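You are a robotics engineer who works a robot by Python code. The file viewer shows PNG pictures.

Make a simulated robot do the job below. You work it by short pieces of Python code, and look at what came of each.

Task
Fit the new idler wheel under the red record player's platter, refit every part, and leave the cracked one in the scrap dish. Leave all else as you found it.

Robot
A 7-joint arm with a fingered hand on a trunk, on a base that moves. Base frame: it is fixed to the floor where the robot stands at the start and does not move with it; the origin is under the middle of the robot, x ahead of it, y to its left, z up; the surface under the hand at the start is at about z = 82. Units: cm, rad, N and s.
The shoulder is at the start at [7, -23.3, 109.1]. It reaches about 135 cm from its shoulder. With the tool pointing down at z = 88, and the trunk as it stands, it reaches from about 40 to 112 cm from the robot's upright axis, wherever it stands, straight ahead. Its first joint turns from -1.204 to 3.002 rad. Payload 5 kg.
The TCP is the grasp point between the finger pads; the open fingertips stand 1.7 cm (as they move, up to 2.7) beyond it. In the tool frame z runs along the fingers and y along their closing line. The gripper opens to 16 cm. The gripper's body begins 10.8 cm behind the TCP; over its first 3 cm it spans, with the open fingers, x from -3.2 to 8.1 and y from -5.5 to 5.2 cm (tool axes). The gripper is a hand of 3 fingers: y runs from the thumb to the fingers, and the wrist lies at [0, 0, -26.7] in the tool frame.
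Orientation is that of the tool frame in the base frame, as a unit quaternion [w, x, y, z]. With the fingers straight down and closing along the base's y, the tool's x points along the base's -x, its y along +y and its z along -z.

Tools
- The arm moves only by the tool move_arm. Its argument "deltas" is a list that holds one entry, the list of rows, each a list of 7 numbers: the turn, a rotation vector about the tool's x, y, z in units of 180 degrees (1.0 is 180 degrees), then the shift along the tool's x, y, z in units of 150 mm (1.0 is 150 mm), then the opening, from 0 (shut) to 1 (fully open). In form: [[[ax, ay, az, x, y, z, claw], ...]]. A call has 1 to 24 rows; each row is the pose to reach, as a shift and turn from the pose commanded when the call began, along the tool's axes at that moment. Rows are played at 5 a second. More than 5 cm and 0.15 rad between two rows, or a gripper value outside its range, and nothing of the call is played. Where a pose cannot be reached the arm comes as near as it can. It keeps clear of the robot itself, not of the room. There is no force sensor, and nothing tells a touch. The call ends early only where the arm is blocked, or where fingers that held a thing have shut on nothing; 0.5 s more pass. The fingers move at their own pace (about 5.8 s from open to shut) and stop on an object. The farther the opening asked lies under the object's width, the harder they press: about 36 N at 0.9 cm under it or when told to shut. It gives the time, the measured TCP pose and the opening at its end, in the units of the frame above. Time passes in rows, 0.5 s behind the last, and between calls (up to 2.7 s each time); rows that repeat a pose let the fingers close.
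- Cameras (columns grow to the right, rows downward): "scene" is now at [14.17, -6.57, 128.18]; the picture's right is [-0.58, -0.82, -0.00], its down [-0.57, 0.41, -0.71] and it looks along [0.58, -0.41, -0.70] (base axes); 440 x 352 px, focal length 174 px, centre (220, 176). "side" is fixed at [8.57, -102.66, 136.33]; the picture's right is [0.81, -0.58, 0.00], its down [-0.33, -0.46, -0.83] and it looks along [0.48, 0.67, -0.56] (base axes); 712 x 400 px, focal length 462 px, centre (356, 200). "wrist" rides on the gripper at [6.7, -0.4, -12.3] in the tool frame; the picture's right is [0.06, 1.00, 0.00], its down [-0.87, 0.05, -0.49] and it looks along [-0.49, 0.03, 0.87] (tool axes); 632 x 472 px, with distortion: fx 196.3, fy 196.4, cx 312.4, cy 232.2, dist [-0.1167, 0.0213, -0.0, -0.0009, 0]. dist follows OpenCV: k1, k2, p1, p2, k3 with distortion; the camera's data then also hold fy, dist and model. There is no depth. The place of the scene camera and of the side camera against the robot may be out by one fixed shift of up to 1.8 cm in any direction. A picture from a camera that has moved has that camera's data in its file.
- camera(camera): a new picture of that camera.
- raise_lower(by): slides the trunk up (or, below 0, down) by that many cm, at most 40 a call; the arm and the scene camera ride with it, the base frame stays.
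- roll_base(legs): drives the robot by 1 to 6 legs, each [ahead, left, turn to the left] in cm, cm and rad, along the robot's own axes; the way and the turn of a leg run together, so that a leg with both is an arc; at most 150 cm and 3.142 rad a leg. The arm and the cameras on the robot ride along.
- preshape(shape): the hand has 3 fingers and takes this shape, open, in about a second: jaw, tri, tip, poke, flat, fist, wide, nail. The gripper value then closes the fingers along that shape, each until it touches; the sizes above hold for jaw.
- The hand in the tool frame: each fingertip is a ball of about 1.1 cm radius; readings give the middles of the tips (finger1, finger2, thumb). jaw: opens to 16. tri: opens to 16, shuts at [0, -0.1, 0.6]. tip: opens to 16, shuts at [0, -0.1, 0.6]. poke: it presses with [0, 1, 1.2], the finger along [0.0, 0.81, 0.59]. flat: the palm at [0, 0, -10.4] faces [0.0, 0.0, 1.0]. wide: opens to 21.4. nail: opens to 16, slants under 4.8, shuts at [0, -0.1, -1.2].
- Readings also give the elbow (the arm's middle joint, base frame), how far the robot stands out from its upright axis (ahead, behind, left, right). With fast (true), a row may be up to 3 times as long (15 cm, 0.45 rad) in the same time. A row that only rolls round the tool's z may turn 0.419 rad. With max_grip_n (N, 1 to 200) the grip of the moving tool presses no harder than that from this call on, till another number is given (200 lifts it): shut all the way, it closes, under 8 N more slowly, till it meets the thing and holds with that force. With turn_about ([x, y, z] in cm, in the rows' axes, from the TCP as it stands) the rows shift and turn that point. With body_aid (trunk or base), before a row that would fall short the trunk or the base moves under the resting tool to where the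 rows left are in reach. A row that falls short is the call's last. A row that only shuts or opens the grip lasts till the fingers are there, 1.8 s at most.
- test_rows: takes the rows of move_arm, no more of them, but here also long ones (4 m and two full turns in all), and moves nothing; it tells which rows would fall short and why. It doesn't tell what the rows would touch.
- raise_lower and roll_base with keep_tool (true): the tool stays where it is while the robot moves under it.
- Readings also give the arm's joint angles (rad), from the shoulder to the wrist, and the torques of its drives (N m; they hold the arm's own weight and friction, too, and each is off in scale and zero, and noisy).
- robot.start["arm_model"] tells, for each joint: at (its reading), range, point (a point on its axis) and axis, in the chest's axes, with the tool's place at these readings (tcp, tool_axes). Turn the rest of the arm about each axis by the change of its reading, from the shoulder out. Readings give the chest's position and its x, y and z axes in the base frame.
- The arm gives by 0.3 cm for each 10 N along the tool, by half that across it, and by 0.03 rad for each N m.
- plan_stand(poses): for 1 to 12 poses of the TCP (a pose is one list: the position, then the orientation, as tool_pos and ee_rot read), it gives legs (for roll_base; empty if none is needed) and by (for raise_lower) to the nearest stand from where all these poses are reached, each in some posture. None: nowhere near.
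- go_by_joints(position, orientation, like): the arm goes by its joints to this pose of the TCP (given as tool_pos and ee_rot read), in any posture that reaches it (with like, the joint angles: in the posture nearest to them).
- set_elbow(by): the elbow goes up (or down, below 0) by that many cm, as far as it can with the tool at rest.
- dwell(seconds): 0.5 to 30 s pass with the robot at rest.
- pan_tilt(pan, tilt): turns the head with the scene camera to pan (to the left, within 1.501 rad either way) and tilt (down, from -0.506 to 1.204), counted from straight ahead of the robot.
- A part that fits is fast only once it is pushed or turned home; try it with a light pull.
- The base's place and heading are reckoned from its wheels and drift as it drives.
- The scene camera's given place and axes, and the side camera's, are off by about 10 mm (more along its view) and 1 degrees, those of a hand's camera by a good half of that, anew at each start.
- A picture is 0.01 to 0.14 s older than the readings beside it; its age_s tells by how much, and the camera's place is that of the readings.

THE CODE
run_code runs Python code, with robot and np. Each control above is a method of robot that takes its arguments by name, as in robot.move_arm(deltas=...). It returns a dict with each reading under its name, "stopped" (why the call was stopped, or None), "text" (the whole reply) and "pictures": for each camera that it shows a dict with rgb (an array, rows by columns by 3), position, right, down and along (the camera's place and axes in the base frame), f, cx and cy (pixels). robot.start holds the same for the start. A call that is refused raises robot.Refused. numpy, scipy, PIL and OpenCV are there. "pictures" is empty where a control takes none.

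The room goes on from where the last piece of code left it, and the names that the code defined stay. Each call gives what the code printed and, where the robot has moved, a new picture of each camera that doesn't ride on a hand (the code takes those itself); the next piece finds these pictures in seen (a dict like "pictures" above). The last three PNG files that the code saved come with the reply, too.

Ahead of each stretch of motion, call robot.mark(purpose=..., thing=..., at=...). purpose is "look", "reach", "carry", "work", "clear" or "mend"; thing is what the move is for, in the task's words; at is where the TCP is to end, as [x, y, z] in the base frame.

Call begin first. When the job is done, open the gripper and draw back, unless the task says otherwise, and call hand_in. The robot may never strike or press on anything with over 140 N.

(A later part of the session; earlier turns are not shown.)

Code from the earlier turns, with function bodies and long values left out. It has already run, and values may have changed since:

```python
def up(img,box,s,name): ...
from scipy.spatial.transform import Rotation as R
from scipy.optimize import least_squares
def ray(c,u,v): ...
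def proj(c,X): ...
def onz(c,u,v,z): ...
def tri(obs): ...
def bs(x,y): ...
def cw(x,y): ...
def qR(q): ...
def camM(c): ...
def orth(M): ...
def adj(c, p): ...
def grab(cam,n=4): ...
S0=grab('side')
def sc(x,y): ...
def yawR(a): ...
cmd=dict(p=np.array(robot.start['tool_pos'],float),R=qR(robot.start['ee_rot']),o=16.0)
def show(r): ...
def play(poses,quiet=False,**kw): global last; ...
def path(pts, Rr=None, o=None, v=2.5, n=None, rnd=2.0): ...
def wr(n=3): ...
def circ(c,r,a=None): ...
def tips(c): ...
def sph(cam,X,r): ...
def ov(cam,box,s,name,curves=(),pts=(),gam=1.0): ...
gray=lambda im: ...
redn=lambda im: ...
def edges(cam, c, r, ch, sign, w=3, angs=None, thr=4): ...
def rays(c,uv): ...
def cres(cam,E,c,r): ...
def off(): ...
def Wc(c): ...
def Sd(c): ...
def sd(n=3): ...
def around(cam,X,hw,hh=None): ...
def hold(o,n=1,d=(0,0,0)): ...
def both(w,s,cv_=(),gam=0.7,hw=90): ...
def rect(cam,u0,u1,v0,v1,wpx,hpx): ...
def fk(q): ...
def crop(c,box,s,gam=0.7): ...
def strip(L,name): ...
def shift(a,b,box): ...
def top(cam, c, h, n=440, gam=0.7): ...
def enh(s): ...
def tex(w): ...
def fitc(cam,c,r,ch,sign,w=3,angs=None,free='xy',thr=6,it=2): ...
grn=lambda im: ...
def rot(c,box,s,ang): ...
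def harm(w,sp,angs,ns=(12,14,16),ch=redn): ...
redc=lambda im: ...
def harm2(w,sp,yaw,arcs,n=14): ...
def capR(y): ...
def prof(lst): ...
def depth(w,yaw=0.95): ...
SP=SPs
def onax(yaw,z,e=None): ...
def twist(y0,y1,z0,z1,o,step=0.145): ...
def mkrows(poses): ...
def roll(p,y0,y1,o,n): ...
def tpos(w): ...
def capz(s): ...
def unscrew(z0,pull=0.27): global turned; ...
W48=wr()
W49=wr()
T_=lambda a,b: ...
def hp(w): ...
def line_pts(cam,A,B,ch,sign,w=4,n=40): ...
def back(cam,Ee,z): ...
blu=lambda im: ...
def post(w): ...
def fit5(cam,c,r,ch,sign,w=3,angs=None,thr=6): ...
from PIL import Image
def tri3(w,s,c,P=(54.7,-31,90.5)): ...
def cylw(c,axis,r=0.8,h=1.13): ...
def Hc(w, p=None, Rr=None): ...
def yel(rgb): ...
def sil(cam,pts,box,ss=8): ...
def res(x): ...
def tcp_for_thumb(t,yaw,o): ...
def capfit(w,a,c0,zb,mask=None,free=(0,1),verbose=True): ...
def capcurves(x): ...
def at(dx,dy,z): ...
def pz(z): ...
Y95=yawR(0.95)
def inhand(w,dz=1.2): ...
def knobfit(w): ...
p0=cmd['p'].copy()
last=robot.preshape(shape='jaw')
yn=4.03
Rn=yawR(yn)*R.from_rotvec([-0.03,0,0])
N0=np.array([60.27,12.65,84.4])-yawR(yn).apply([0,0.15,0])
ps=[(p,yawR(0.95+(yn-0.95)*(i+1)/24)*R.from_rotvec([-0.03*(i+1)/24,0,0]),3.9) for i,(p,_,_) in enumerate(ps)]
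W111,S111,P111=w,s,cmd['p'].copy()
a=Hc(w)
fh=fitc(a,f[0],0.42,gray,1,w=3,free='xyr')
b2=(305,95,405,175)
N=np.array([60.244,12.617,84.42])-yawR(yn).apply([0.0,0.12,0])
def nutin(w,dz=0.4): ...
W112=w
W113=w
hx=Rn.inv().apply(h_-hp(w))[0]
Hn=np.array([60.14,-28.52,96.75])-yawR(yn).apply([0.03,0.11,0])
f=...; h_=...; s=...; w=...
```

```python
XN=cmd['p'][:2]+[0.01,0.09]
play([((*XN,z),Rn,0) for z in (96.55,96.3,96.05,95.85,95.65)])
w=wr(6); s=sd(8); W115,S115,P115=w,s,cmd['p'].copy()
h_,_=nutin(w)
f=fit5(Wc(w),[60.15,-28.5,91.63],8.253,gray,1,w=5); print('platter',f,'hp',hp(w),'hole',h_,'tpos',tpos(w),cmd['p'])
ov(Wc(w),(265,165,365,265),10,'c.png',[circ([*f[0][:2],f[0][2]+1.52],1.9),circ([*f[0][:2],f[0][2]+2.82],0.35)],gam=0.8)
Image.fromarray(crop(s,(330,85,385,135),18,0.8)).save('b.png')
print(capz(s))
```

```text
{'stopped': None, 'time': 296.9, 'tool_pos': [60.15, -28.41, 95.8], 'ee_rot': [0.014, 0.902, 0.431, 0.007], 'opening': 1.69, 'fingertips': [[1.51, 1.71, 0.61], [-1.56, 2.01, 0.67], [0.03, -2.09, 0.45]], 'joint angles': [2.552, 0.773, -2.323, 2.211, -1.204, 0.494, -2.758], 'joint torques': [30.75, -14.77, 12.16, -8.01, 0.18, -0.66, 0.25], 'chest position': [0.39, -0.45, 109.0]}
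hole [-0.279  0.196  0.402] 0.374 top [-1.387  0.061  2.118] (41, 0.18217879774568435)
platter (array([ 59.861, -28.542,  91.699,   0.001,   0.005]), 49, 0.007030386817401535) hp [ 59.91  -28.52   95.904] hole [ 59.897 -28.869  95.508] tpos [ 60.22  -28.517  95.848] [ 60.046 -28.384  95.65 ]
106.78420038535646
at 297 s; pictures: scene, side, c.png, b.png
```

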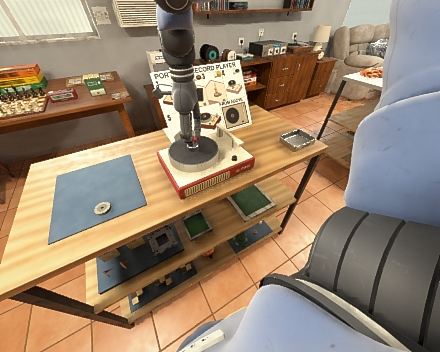

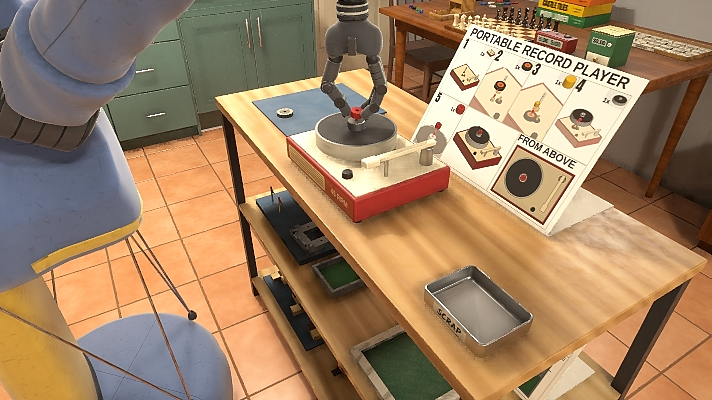

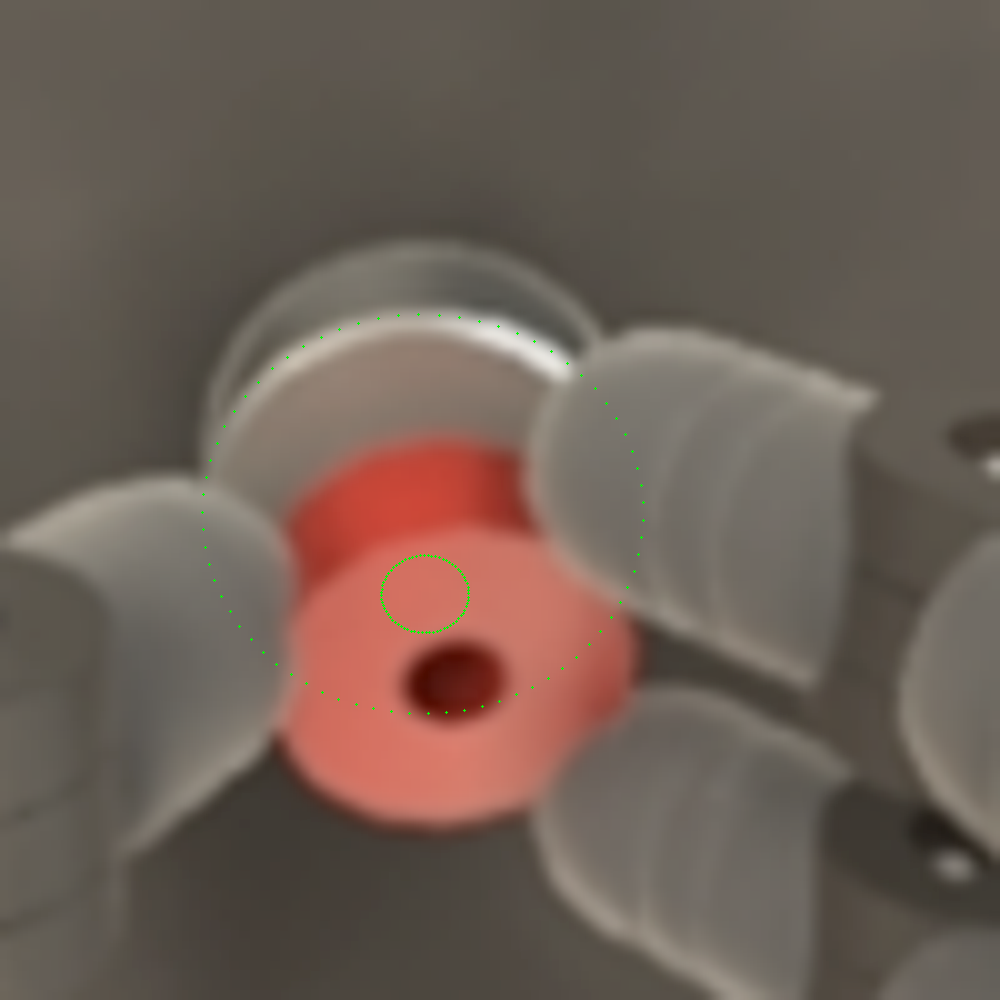

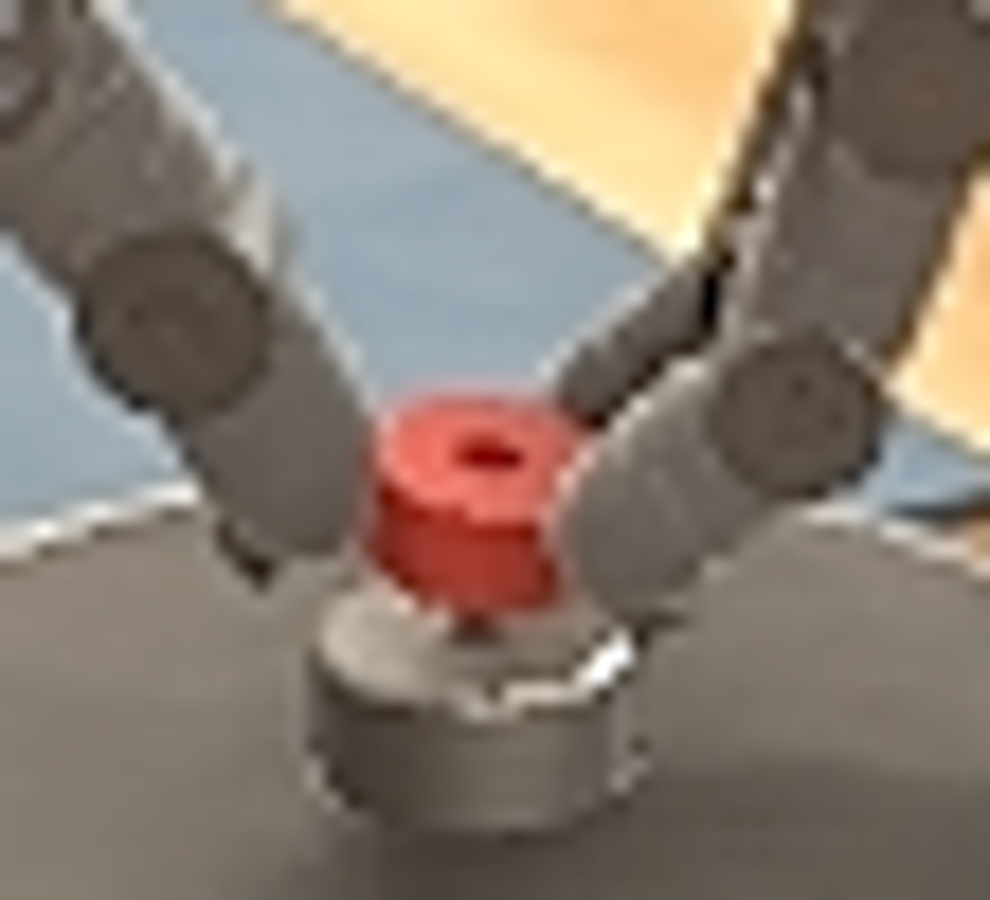

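```python
def ringpts(c,n,r,N=72):
    n=np.array(n,float)/np.linalg.norm(n); u=np.cross([0,1,0],n); u/=np.linalg.norm(u); v=np.cross(n,u); t=np.linspace(0,2*np.pi,N+1)[:,None]
    return np.array(c)+r*(np.cos(t)*u+np.sin(t)*v)
def Pc(w):
    # wrist camera placed by the seated platter
    a=Wc(w); f=fit5(a,[60.15,-28.5,91.63],8.253,gray,1,w=5)[0]
    d=dict(a); d['position']=a['position']-(f[:3]-[*SP,91.63]); return d,hp(w)-(f[:3]-[*SP,91.63])
def dist2(cam,P3,uv):
    q=proj(cam,P3); A=q[:-1][None]; B=q[1:][None]; U=np.array(uv,float)[:,None]
    t=np.clip(((U-A)*(B-A)).sum(2)/((B-A)**2).sum(2),0,1); D=U-(A+t[...,None]*(B-A)); dd=np.linalg.norm(D,axis=2); k=dd.argmin(1); i=np.arange(len(k))
    e=(B-A)[0,k]; return dd[i,k]*np.sign(e[:,0]*D[i,k,1]-e[:,1]*D[i,k,0])
fw=lambda L:[(265+x/10-0.5,165+y/10-0.5) for x,y in L]
fs=lambda L:[(330+x/18-0.5,85+y/18-0.5) for x,y in L]
aw,T115=Pc(W115); print(SP,T115)
sa=Sd(S115); hb=fitc(Sd(S111),(60.15,-28.5,93.15),1.9,gray,-1,w=3,free='xy')[0]; print('side hub',hb)
sa=dict(sa); sa['position']=sa['position']-(hb-[*SP,93.15]); SA=sa
hole=fw([(404,688),(456,643),(507,677),(453,725),(420,656),(495,707),(492,652),(418,715)])
top=fw([(320,575),(380,543),(450,528),(520,531),(636,650),(300,775),(360,815),(440,828),(510,812),(281,735)])
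bot=fw([(300,505),(350,460),(400,441),(450,437),(510,450)])
shole=fs([(489,455)]); stop=fs([(378,455),(420,405),(480,398),(545,410),(410,500),(470,522),(520,524)]); sbot=fs([(365,555),(420,597),(480,615),(540,607)])
def nres(x):
    n=np.array([x[3],x[4],1]); n/=np.linalg.norm(n); c=x[:3]; b=c-n*x[5]
    return np.r_[dist2(aw,ringpts(c,n,0.39),hole),dist2(aw,ringpts(c,n,1.38),top),dist2(aw,ringpts(b,n,1.38),bot),0.7*(proj(SA,c)[0]-shole[0]),0.7*dist2(SA,ringpts(c,n,1.38),stop),0.7*dist2(SA,ringpts(b,n,1.38),sbot)]
r=least_squares(nres,[60.2,-28.7,95.7,0,-0.2,1.35]); print(r.x,np.abs(r.fun).mean())
n115=np.array([r.x[3],r.x[4],1]); n115/=np.linalg.norm(n115); c115=r.x[:3]; b115=c115-n115*r.x[5]; print('bottom hole',b115,b115[:2]-SP,'tilt',np.degrees(np.arccos(n115[2])))
cv_=[ringpts(c115,n115,0.39,24),ringpts(c115,n115,1.38),ringpts(b115,n115,1.38)]
ov(aw,(280,195,340,255),16,'c.png',cv_,gam=0.8); ov(SA,(342,100,372,130),30,'b.png',cv_+[circ([*SP,94.45],0.3),circ([*SP,93.15],1.9)],gam=0.8)
```

```text
[ 60.17 -28.53] [ 60.219 -28.509  95.835]
side hub [ 60.264 -28.496  93.15 ]
[ 60.224 -28.807  95.546   0.034  -0.114   1.385] 0.19091497268963076
bottom hole [ 60.177 -28.65   94.17 ] [ 0.007 -0.12 ] tilt 6.798813490157829
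at 297 s; pictures: c.png, b.png
```

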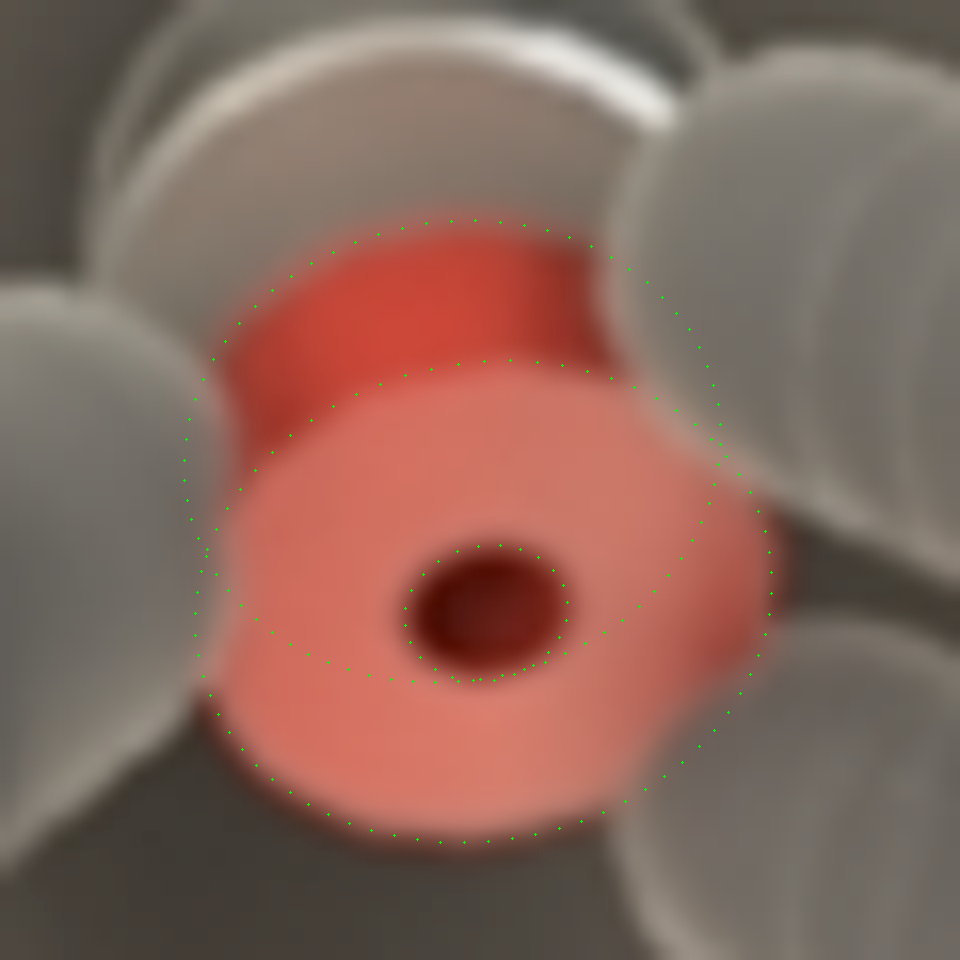

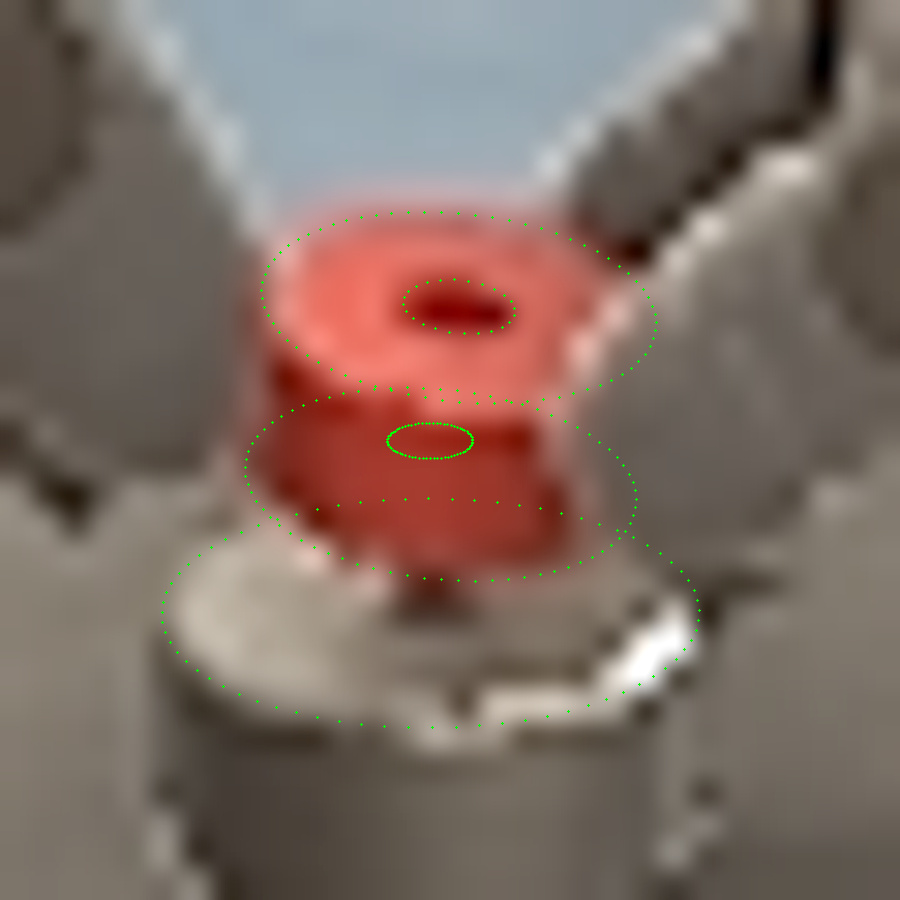

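```python
rv=np.cross(n115,[0,0,1]); rv=rv/np.linalg.norm(rv)*np.arccos(n115[2])*0.9
off=b115-T115; print(off,rv)
B0=np.array([cmd['p'][0],cmd['p'][1],95.82])+off
def pose(k,dz): 
    Q=R.from_rotvec(rv*k); return (B0+np.array([0.03*k,0.09*k,dz])-Q.apply(off),Q*Rn,0)
robot.mark(purpose='mend',thing='red nut (platter cap)',at=[float(v) for v in pose(1,-0.45)[0]])
play([pose(0.35,0),pose(0.75,0),pose(1,-0.03),pose(1,-0.17),pose(1,-0.32),pose(1,-0.45)])
w=wr(6); s=sd(8); W116,S116,P116=w,s,cmd['p'].copy()
h_,_=nutin(w); aw,T116=Pc(w); print(T116,cmd['p'],capz(s))
Image.fromarray(crop(w,(265,165,365,265),10,0.8)).save('c.png')
Image.fromarray(crop(s,(330,85,385,135),18,0.8)).save('b.png')
```

```text
[-0.042 -0.141 -1.665] [-0.102 -0.031  0.   ]
{'stopped': None, 'time': 298.5, 'tool_pos': [60.04, -28.19, 95.37], 'ee_rot': [0.063, 0.901, 0.429, 0.0], 'opening': 1.63, 'fingertips': [[1.51, 1.71, 0.61], [-1.56, 2.01, 0.67], [0.03, -2.09, 0.45]], 'joint angles': [2.545, 0.707, -2.316, 2.239, -1.234, 0.442, -2.707], 'joint torques': [34.97, -14.37, 14.46, -8.46, 0.36, -0.31, 0.28], 'chest position': [0.44, -0.45, 109.0]}
hole [-0.229  0.183  0.42 ] 0.398 top [-1.189  0.14   1.795] (41, 0.21325883311352348)
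[ 60.105 -28.168  95.337] [ 60.025 -28.125  95.347] 109.57309941520468
at 298 s; pictures: scene, side, c.png, b.png
```

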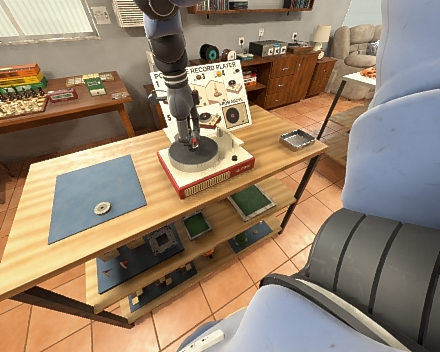

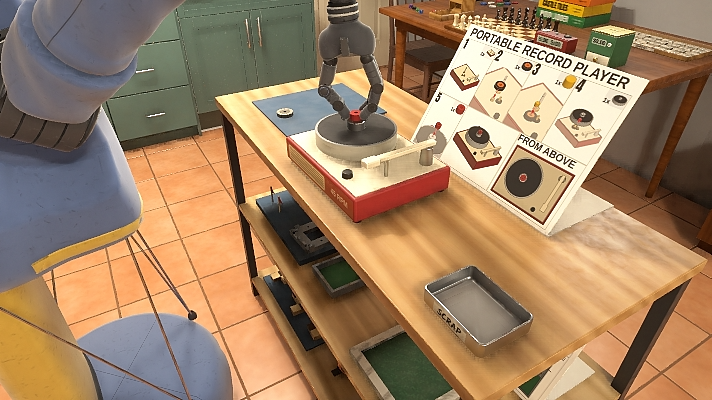

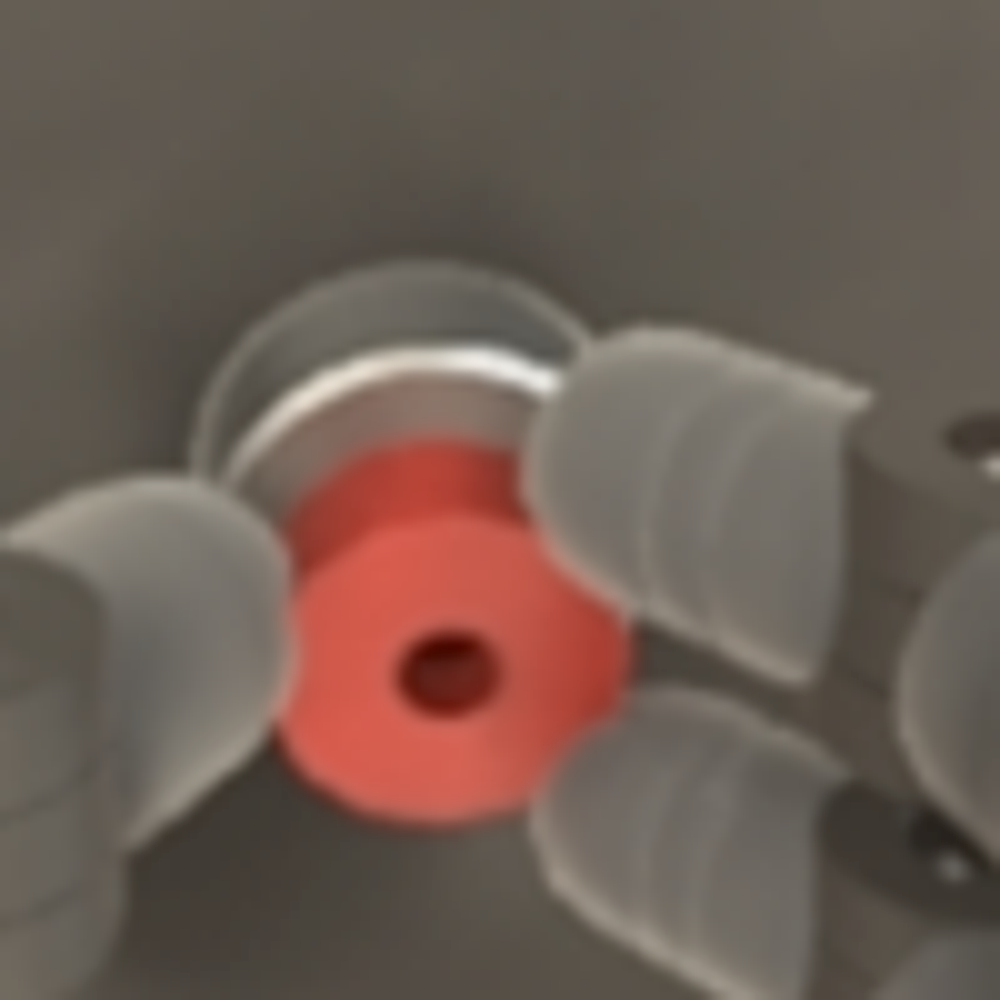

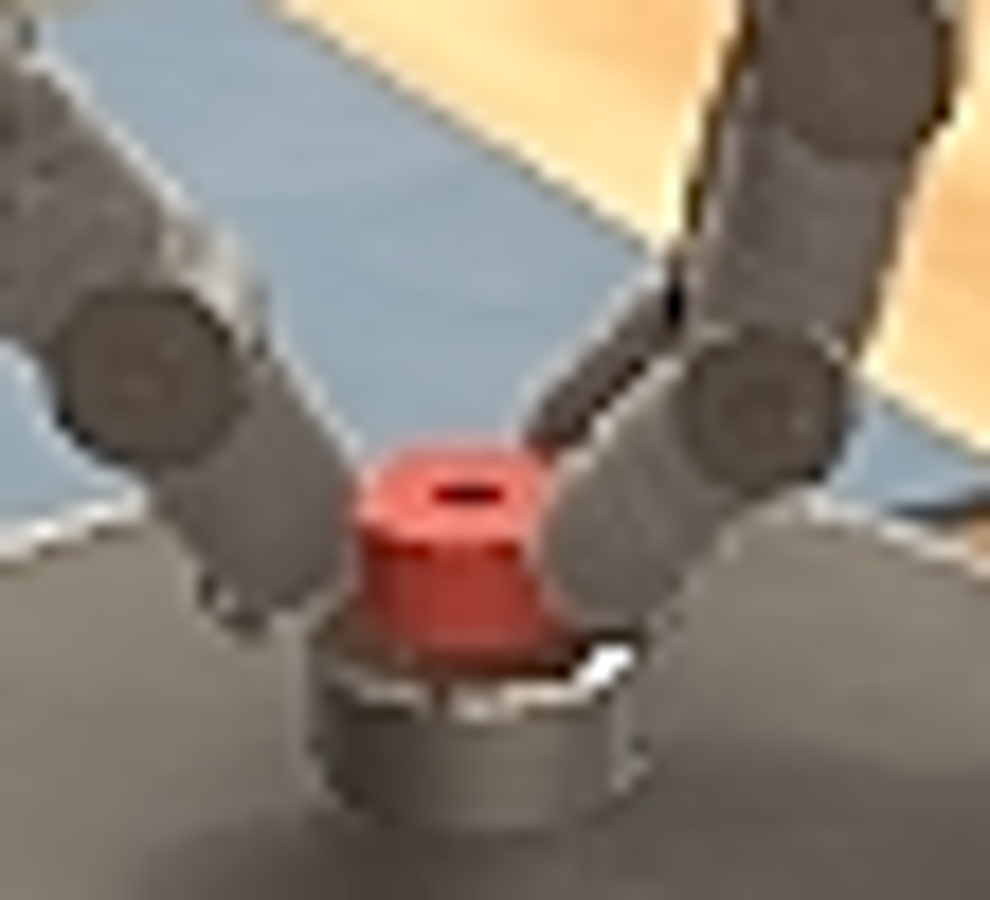

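```python
AX=np.array([60.16,-28.52])
robot.mark(purpose='work',thing='red nut (platter cap)',at=[60.16,-28.52,95.1])
play([(cmd['p'],cmd['R'],3.5)]+path([(*AX,95.1)],yawR(4.05),3.5,n=3))
w=wr(6); s=sd(8); W117,S117=w,s
aw,T=Pc(w); print(T,cmd['p'],capz(s))
try: print(depth(w,4.05))
except Exception as e: print(e)
Image.fromarray(crop(w,(265,165,365,265),10,0.8)).save('c.png')
Image.fromarray(crop(s,(330,85,385,135),18,0.8)).save('b.png')
```

```text
{'stopped': None, 'time': 300.6, 'tool_pos': [60.2, -28.47, 95.13], 'ee_rot': [-0.001, 0.898, 0.44, 0.001], 'opening': 3.63, 'fingertips': [[1.43, 2.73, 0.64], [-1.47, 2.85, 0.54], [-0.01, -3.04, 0.44]], 'joint angles': [2.541, 0.778, -2.334, 2.197, -1.194, 0.513, -2.794], 'joint torques': [35.3, -15.77, 14.5, -7.18, 0.0, -0.06, 0.11], 'chest position': [0.32, -0.5, 108.92]}
[ 60.315 -28.556  95.123] [ 60.16 -28.52  95.1 ] 109.56792144026187
OpenCV(4.12.0) /io/opencv/modules/calib3d/src/undistort.dispatch.cpp:347: error: (-215:Assertion failed) CV_IS_MAT(_src) && CV_IS_MAT(_dst) && (_src->rows == 1 || _src->cols == 1) && (_dst->rows == 1 || _dst->cols == 1) && _src->cols + _src->rows - 1 == _dst->rows + _dst->cols - 1 && (CV_MAT_TYPE(_src->type) == CV_32FC2 || CV_MAT_TYPE(_src->type) == CV_64FC2) && (CV_MAT_TYPE(_dst->type) == CV_32FC2 || CV_MAT_TYPE(_dst->type) == CV_64FC2) in function 'cvUndistortPointsInternal'

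at 301 s; pictures: scene, side, c.png, b.png
```

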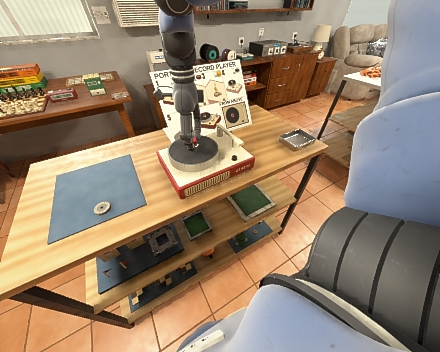

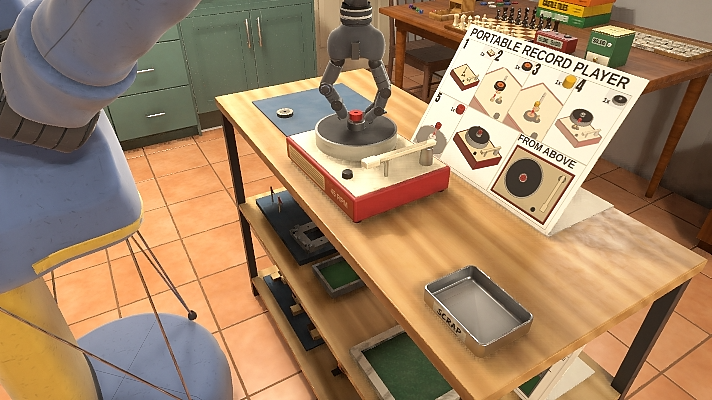

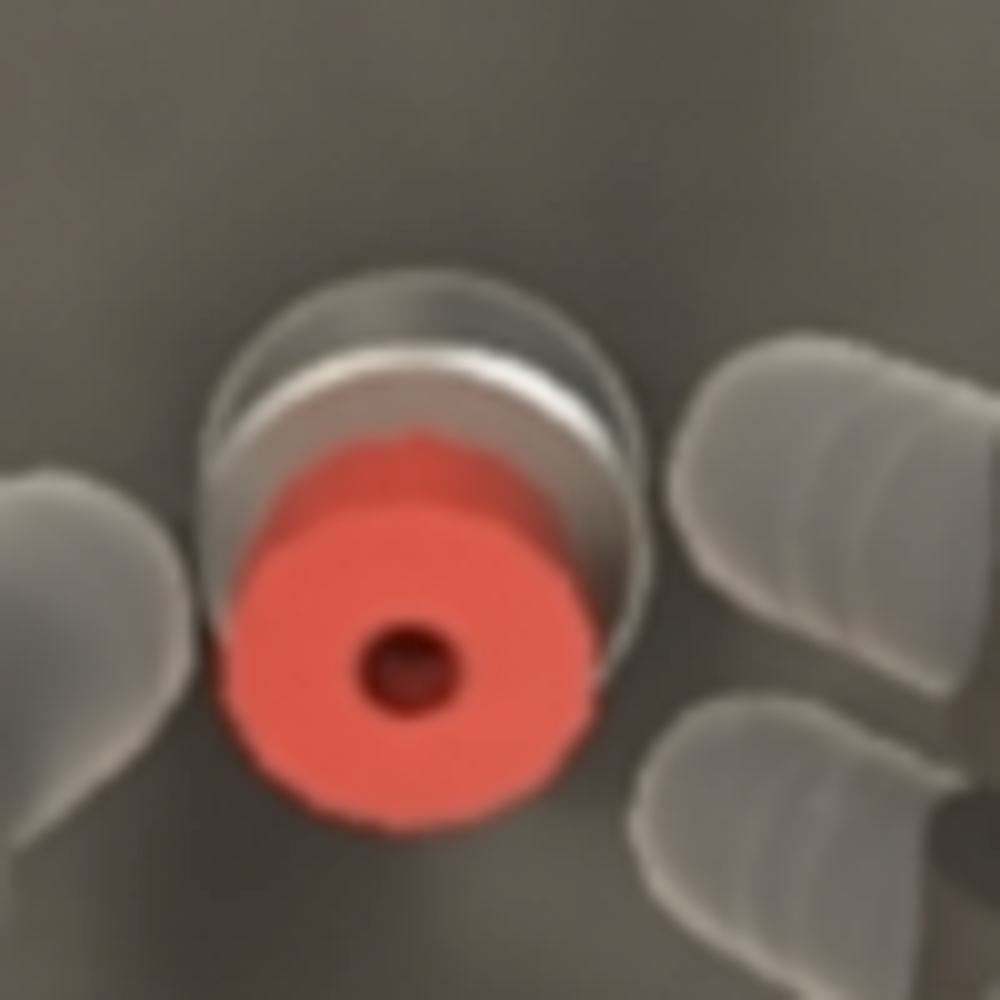

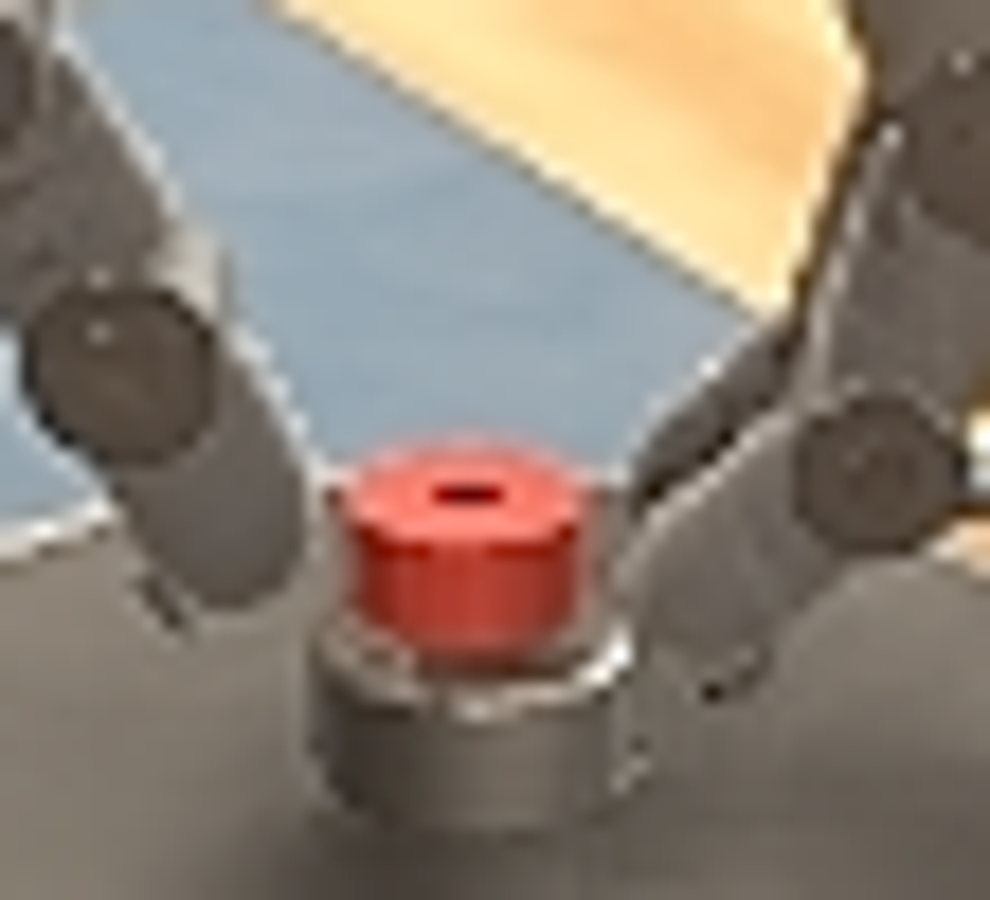

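```python
AX=np.array([60.11,-28.52])
def stroke(z,N=12,y1=-1.55,n=17):
    play([((*AX,z),yawR(4.05),3.3),((*AX,z),yawR(4.05),0),((*AX,z-0.08),yawR(4.05),0)][(0 if np.linalg.norm(cmd['p']-[*AX,z])>0.01 else 1):]+roll((*AX,z-0.08),4.05,y1,0,n),max_grip_n=N)
stroke(95.1)
w=wr(4); s=sd(8); W118,S118=w,s
aw,T=Pc(w); print(T,cmd['p'],capz(s))
Image.fromarray(crop(w,(265,165,365,265),8,0.8)).save('c.png')
strip([crop(S117,(330,85,385,135),12,0.8),crop(s,(330,85,385,135),12,0.8)],'b.png')
```

```text
{'stopped': None, 'time': 306.4, 'tool_pos': [60.21, -28.57, 94.93], 'ee_rot': [0.0, 0.701, 0.713, 0.002], 'opening': 1.91, 'fingertips': [[1.53, 1.39, 0.5], [-1.51, 1.53, 0.51], [0.07, -2.26, 0.39]], 'joint angles': [2.429, 0.841, -2.171, 2.196, -1.321, 0.478, 2.803], 'joint torques': [34.81, -14.18, 14.33, -8.11, -1.27, -0.08, 0.28], 'chest position': [0.32, -0.44, 108.99]}
[ 60.262 -28.492  94.94 ] [ 60.11 -28.52  95.02] 109.97900262467192
at 306 s; pictures: scene, side, c.png, b.png
```

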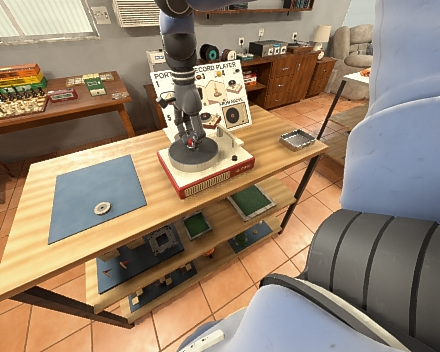

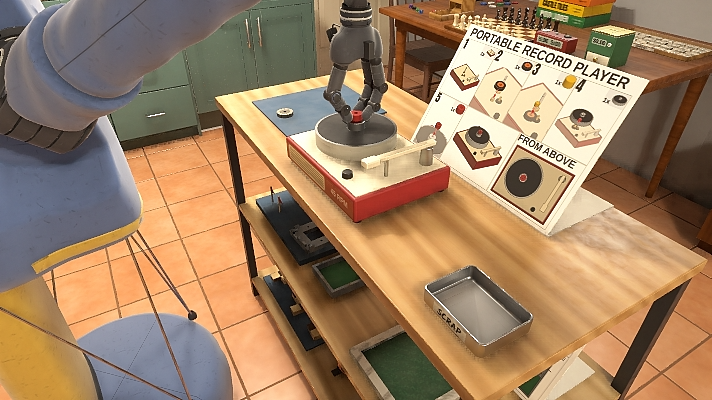

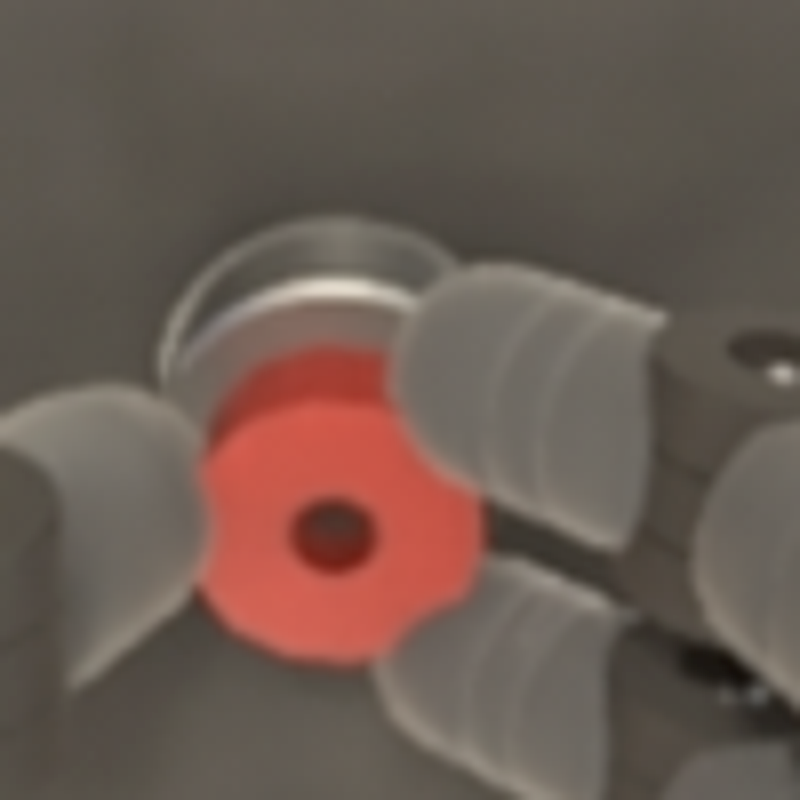

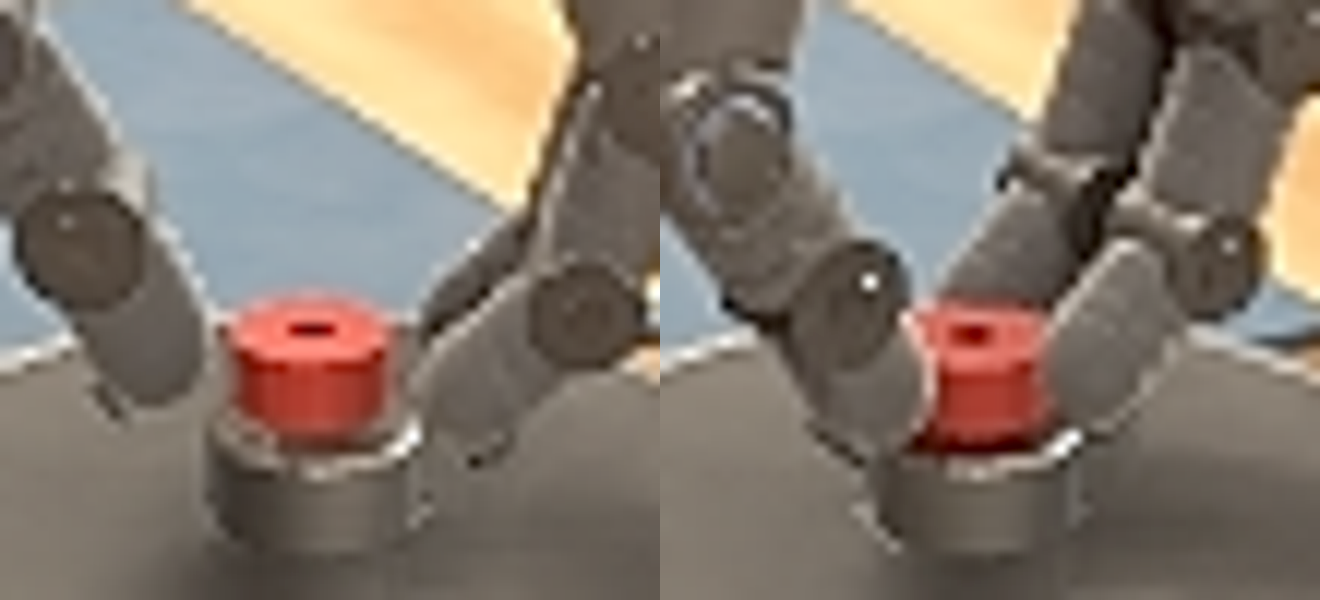

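```python
def back_(z):
    p=cmd['p'].copy(); y0=-1.55
    play([(p,yawR(y0),3.4)]+roll(p,y0,4.05,3.4,17),quiet=True)
    w=wr(4); s=sd(10); aw,T=Pc(w); print('T',T,cmd['p'],'capz',capz(s),last['opening']); return w,s
W119,S119=back_(95.0)
AX=np.array([60.13,-28.52])
stroke(95.03)
W120,S120=back_(94.9)
strip([crop(ww,(275,190,345,260),7,0.8) for ww in (W117,W119,W120)],'c.png')
strip([crop(ss,(340,100,375,135),14,0.8) for ss in (S117,S119,S120)],'b.png')
```

```text
T [ 60.104 -28.651  94.896] [ 60.11 -28.52  95.02] capz 110.01457194899818 3.32
{'stopped': None, 'time': 316.9, 'tool_pos': [60.14, -28.67, 94.89], 'ee_rot': [0.0, 0.7, 0.714, 0.004], 'opening': 1.95, 'fingertips': [[1.53, 1.85, 0.58], [-1.52, 1.6, 0.63], [-0.01, -2.33, 0.4]], 'joint angles': [2.449, 0.834, -2.197, 2.197, -1.302, 0.482, 2.798], 'joint torques': [36.05, -16.95, 17.59, -7.52, 1.0, 0.14, 0.19], 'chest position': [0.38, -0.54, 108.87]}
T [ 60.274 -28.615  94.93 ] [ 60.13 -28.52  94.95] capz 110.51351351351352 3.37
at 322 s; pictures: scene, side, c.png, b.png
```

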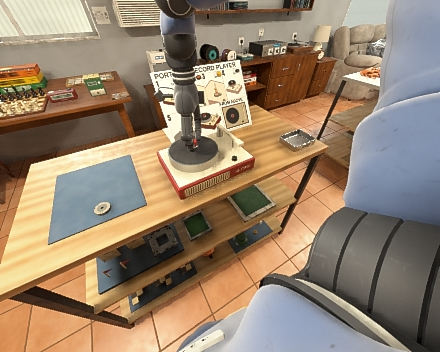

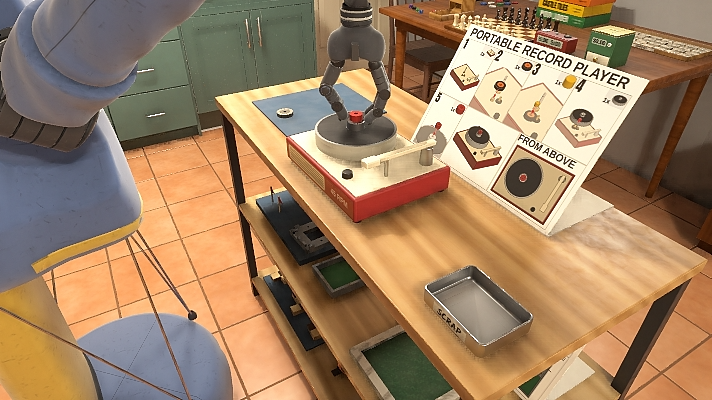

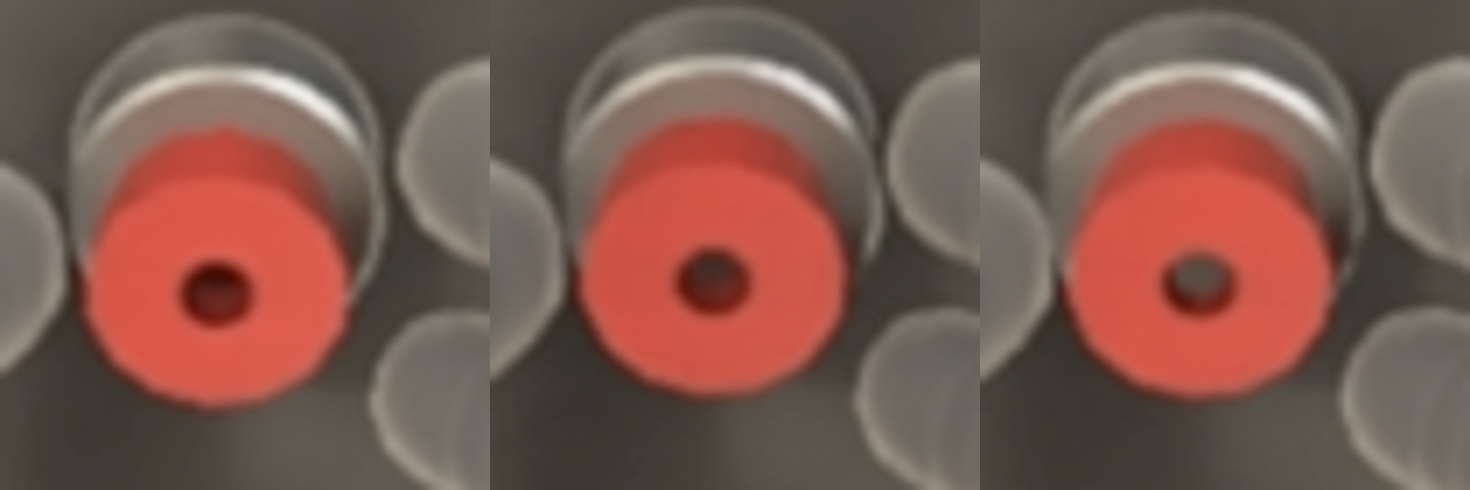

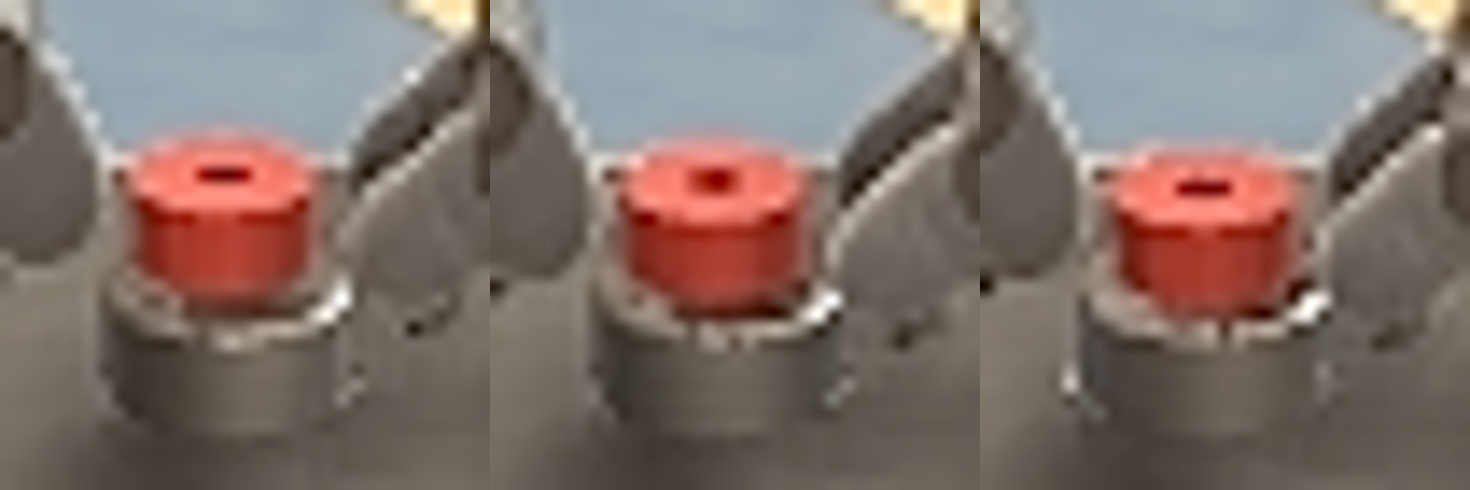

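```python
stroke(94.95)
W121,S121=back_(94.9)
for nm in ['S%d'%i for i in range(0,48)]:
    if nm in globals():
        try: print(nm,round(capz(globals()[nm]),2),end='; ')
        except Exception: pass
strip([crop(ww,(275,190,345,260),7,0.8) for ww in (W119,W120,W121)],'c.png')
strip([crop(ss,(340,100,375,135),14,0.8) for ss in (S119,S120,S121)],'b.png')
```

```text
{'stopped': None, 'time': 327.2, 'tool_pos': [60.21, -28.56, 94.78], 'ee_rot': [0.002, 0.702, 0.712, 0.005], 'opening': 1.92, 'fingertips': [[1.5, 1.78, 0.7], [-1.5, 1.59, 0.64], [0.03, -2.33, 0.5]], 'joint angles': [2.429, 0.841, -2.171, 2.199, -1.319, 0.469, 2.806], 'joint torques': [35.11, -15.94, 17.0, -7.35, -0.15, 0.57, -0.21], 'chest position': [0.26, -0.45, 108.96]}
T [ 60.295 -28.615  94.868] [ 60.13 -28.52  94.87] capz 110.8440366972477 3.37
S0 111.56; S1 111.54; S2 112.24; S3 82.78; S4 111.93; S5 112.14; S6 114.38; S7 114.64; S8 83.18; S9 80.5; S10 116.71; S11 85.49; S12 112.41; S13 115.97; S14 112.19; S15 115.41; S16 110.9; S17 110.91; S18 110.95; S19 110.95; S20 111.02; S21 111.02; S22 115.02; S23 110.9; S24 110.98; S25 111.33; S26 110.88; S27 110.99; S28 111.03; S29 111.07; S30 111.05; S31 115.36; S32 110.88; S35 110.8; S36 110.82; S37 110.78; S39 84.14; S40 110.74; S41 110.75; S42 110.54; S44 109.91; S45 109.62; S46 107.79; S47 99.5;
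at 332 s; pictures: scene, side, c.png, b.png
```

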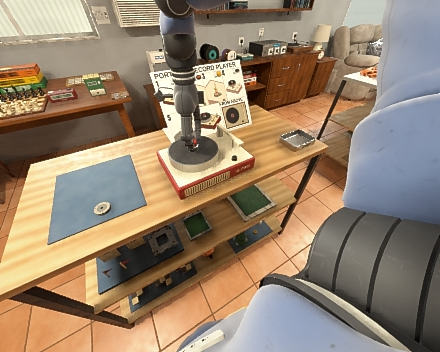

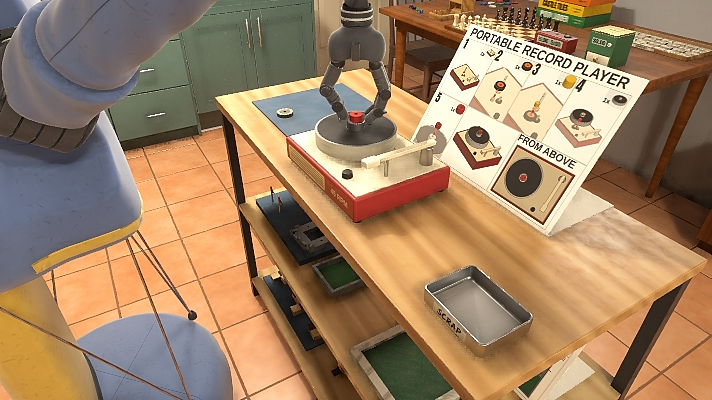

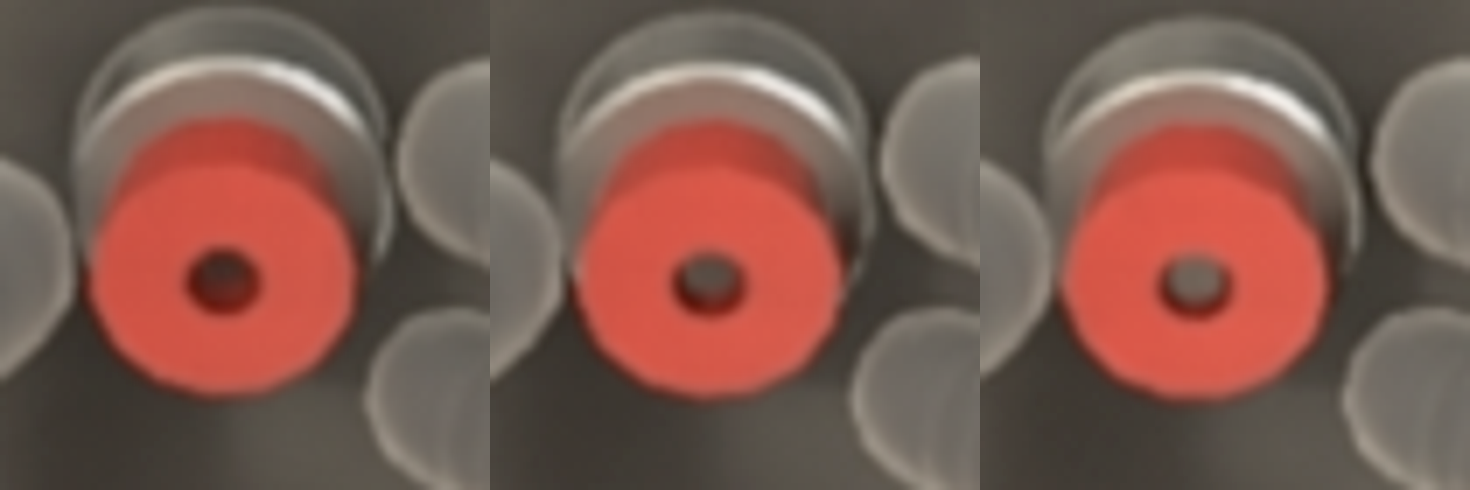

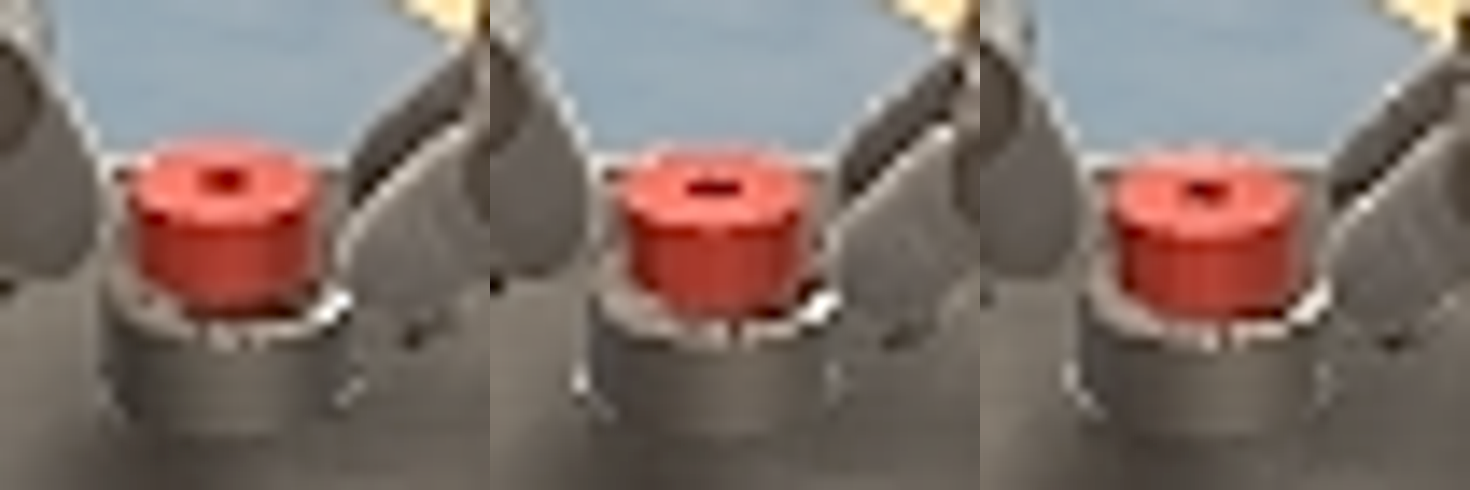

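```python
def phase(w,yaw):
    try: h=harm2(w,SP,yaw,[(-62,18),(165,235)])
    except Exception as e: return str(e)[:30]
    return [None if x is None else (x[0],round((x[1]-np.degrees(yaw))%(360/14),1)) for x in h]
def yawm(r): 
    v=-qR(r['ee_rot']).apply([1,0,0]); return np.arctan2(v[1],v[0])
def report(yaw):
    w=wr(8); s=sd(8)
    print('yaw',yaw,'lag',round((yawm(last)-yaw+np.pi)%(2*np.pi)-np.pi,4),'t7',last['joint torques'][6],'phase',phase(w,yaw),'capz',round(capz(s),2),last['tool_pos'],last['fingertips']); return w,s
PZ=np.array([60.12,-28.5,94.84])
print(phase(W121,4.05))
play([(PZ,yawR(4.05),3.3),(PZ,yawR(4.05),0)]+roll(PZ,4.05,2.93,0,5),quiet=True,max_grip_n=20)
W122,S122=report(2.93)
play(roll(PZ,2.93,1.81,0,5),quiet=True)
W123,S123=report(1.81)
strip([crop(ww,(280,195,340,255),8,0.8) for ww in (W121,W122,W123)],'c.png')
```

```text
[(0.0097, np.float64(17.6)), (0.0137, np.float64(15.4))]
yaw 2.93 lag 0.0011 t7 0.25 phase [(0.0148, np.float64(18.5)), None] capz 126.21 [60.24, -28.53, 94.78] [[1.49, 1.67, 0.65], [-1.48, 1.83, 0.7], [0.01, -2.29, 0.42]]
yaw 1.81 lag -0.001 t7 0.14 phase [(0.0132, np.float64(19.2)), (0.0103, np.float64(17.5))] capz 112.62 [60.03, -28.74, 94.73] [[1.49, 1.67, 0.65], [-1.48, 1.83, 0.7], [0.01, -2.29, 0.42]]
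at 336 s; pictures: scene, side, c.png
```

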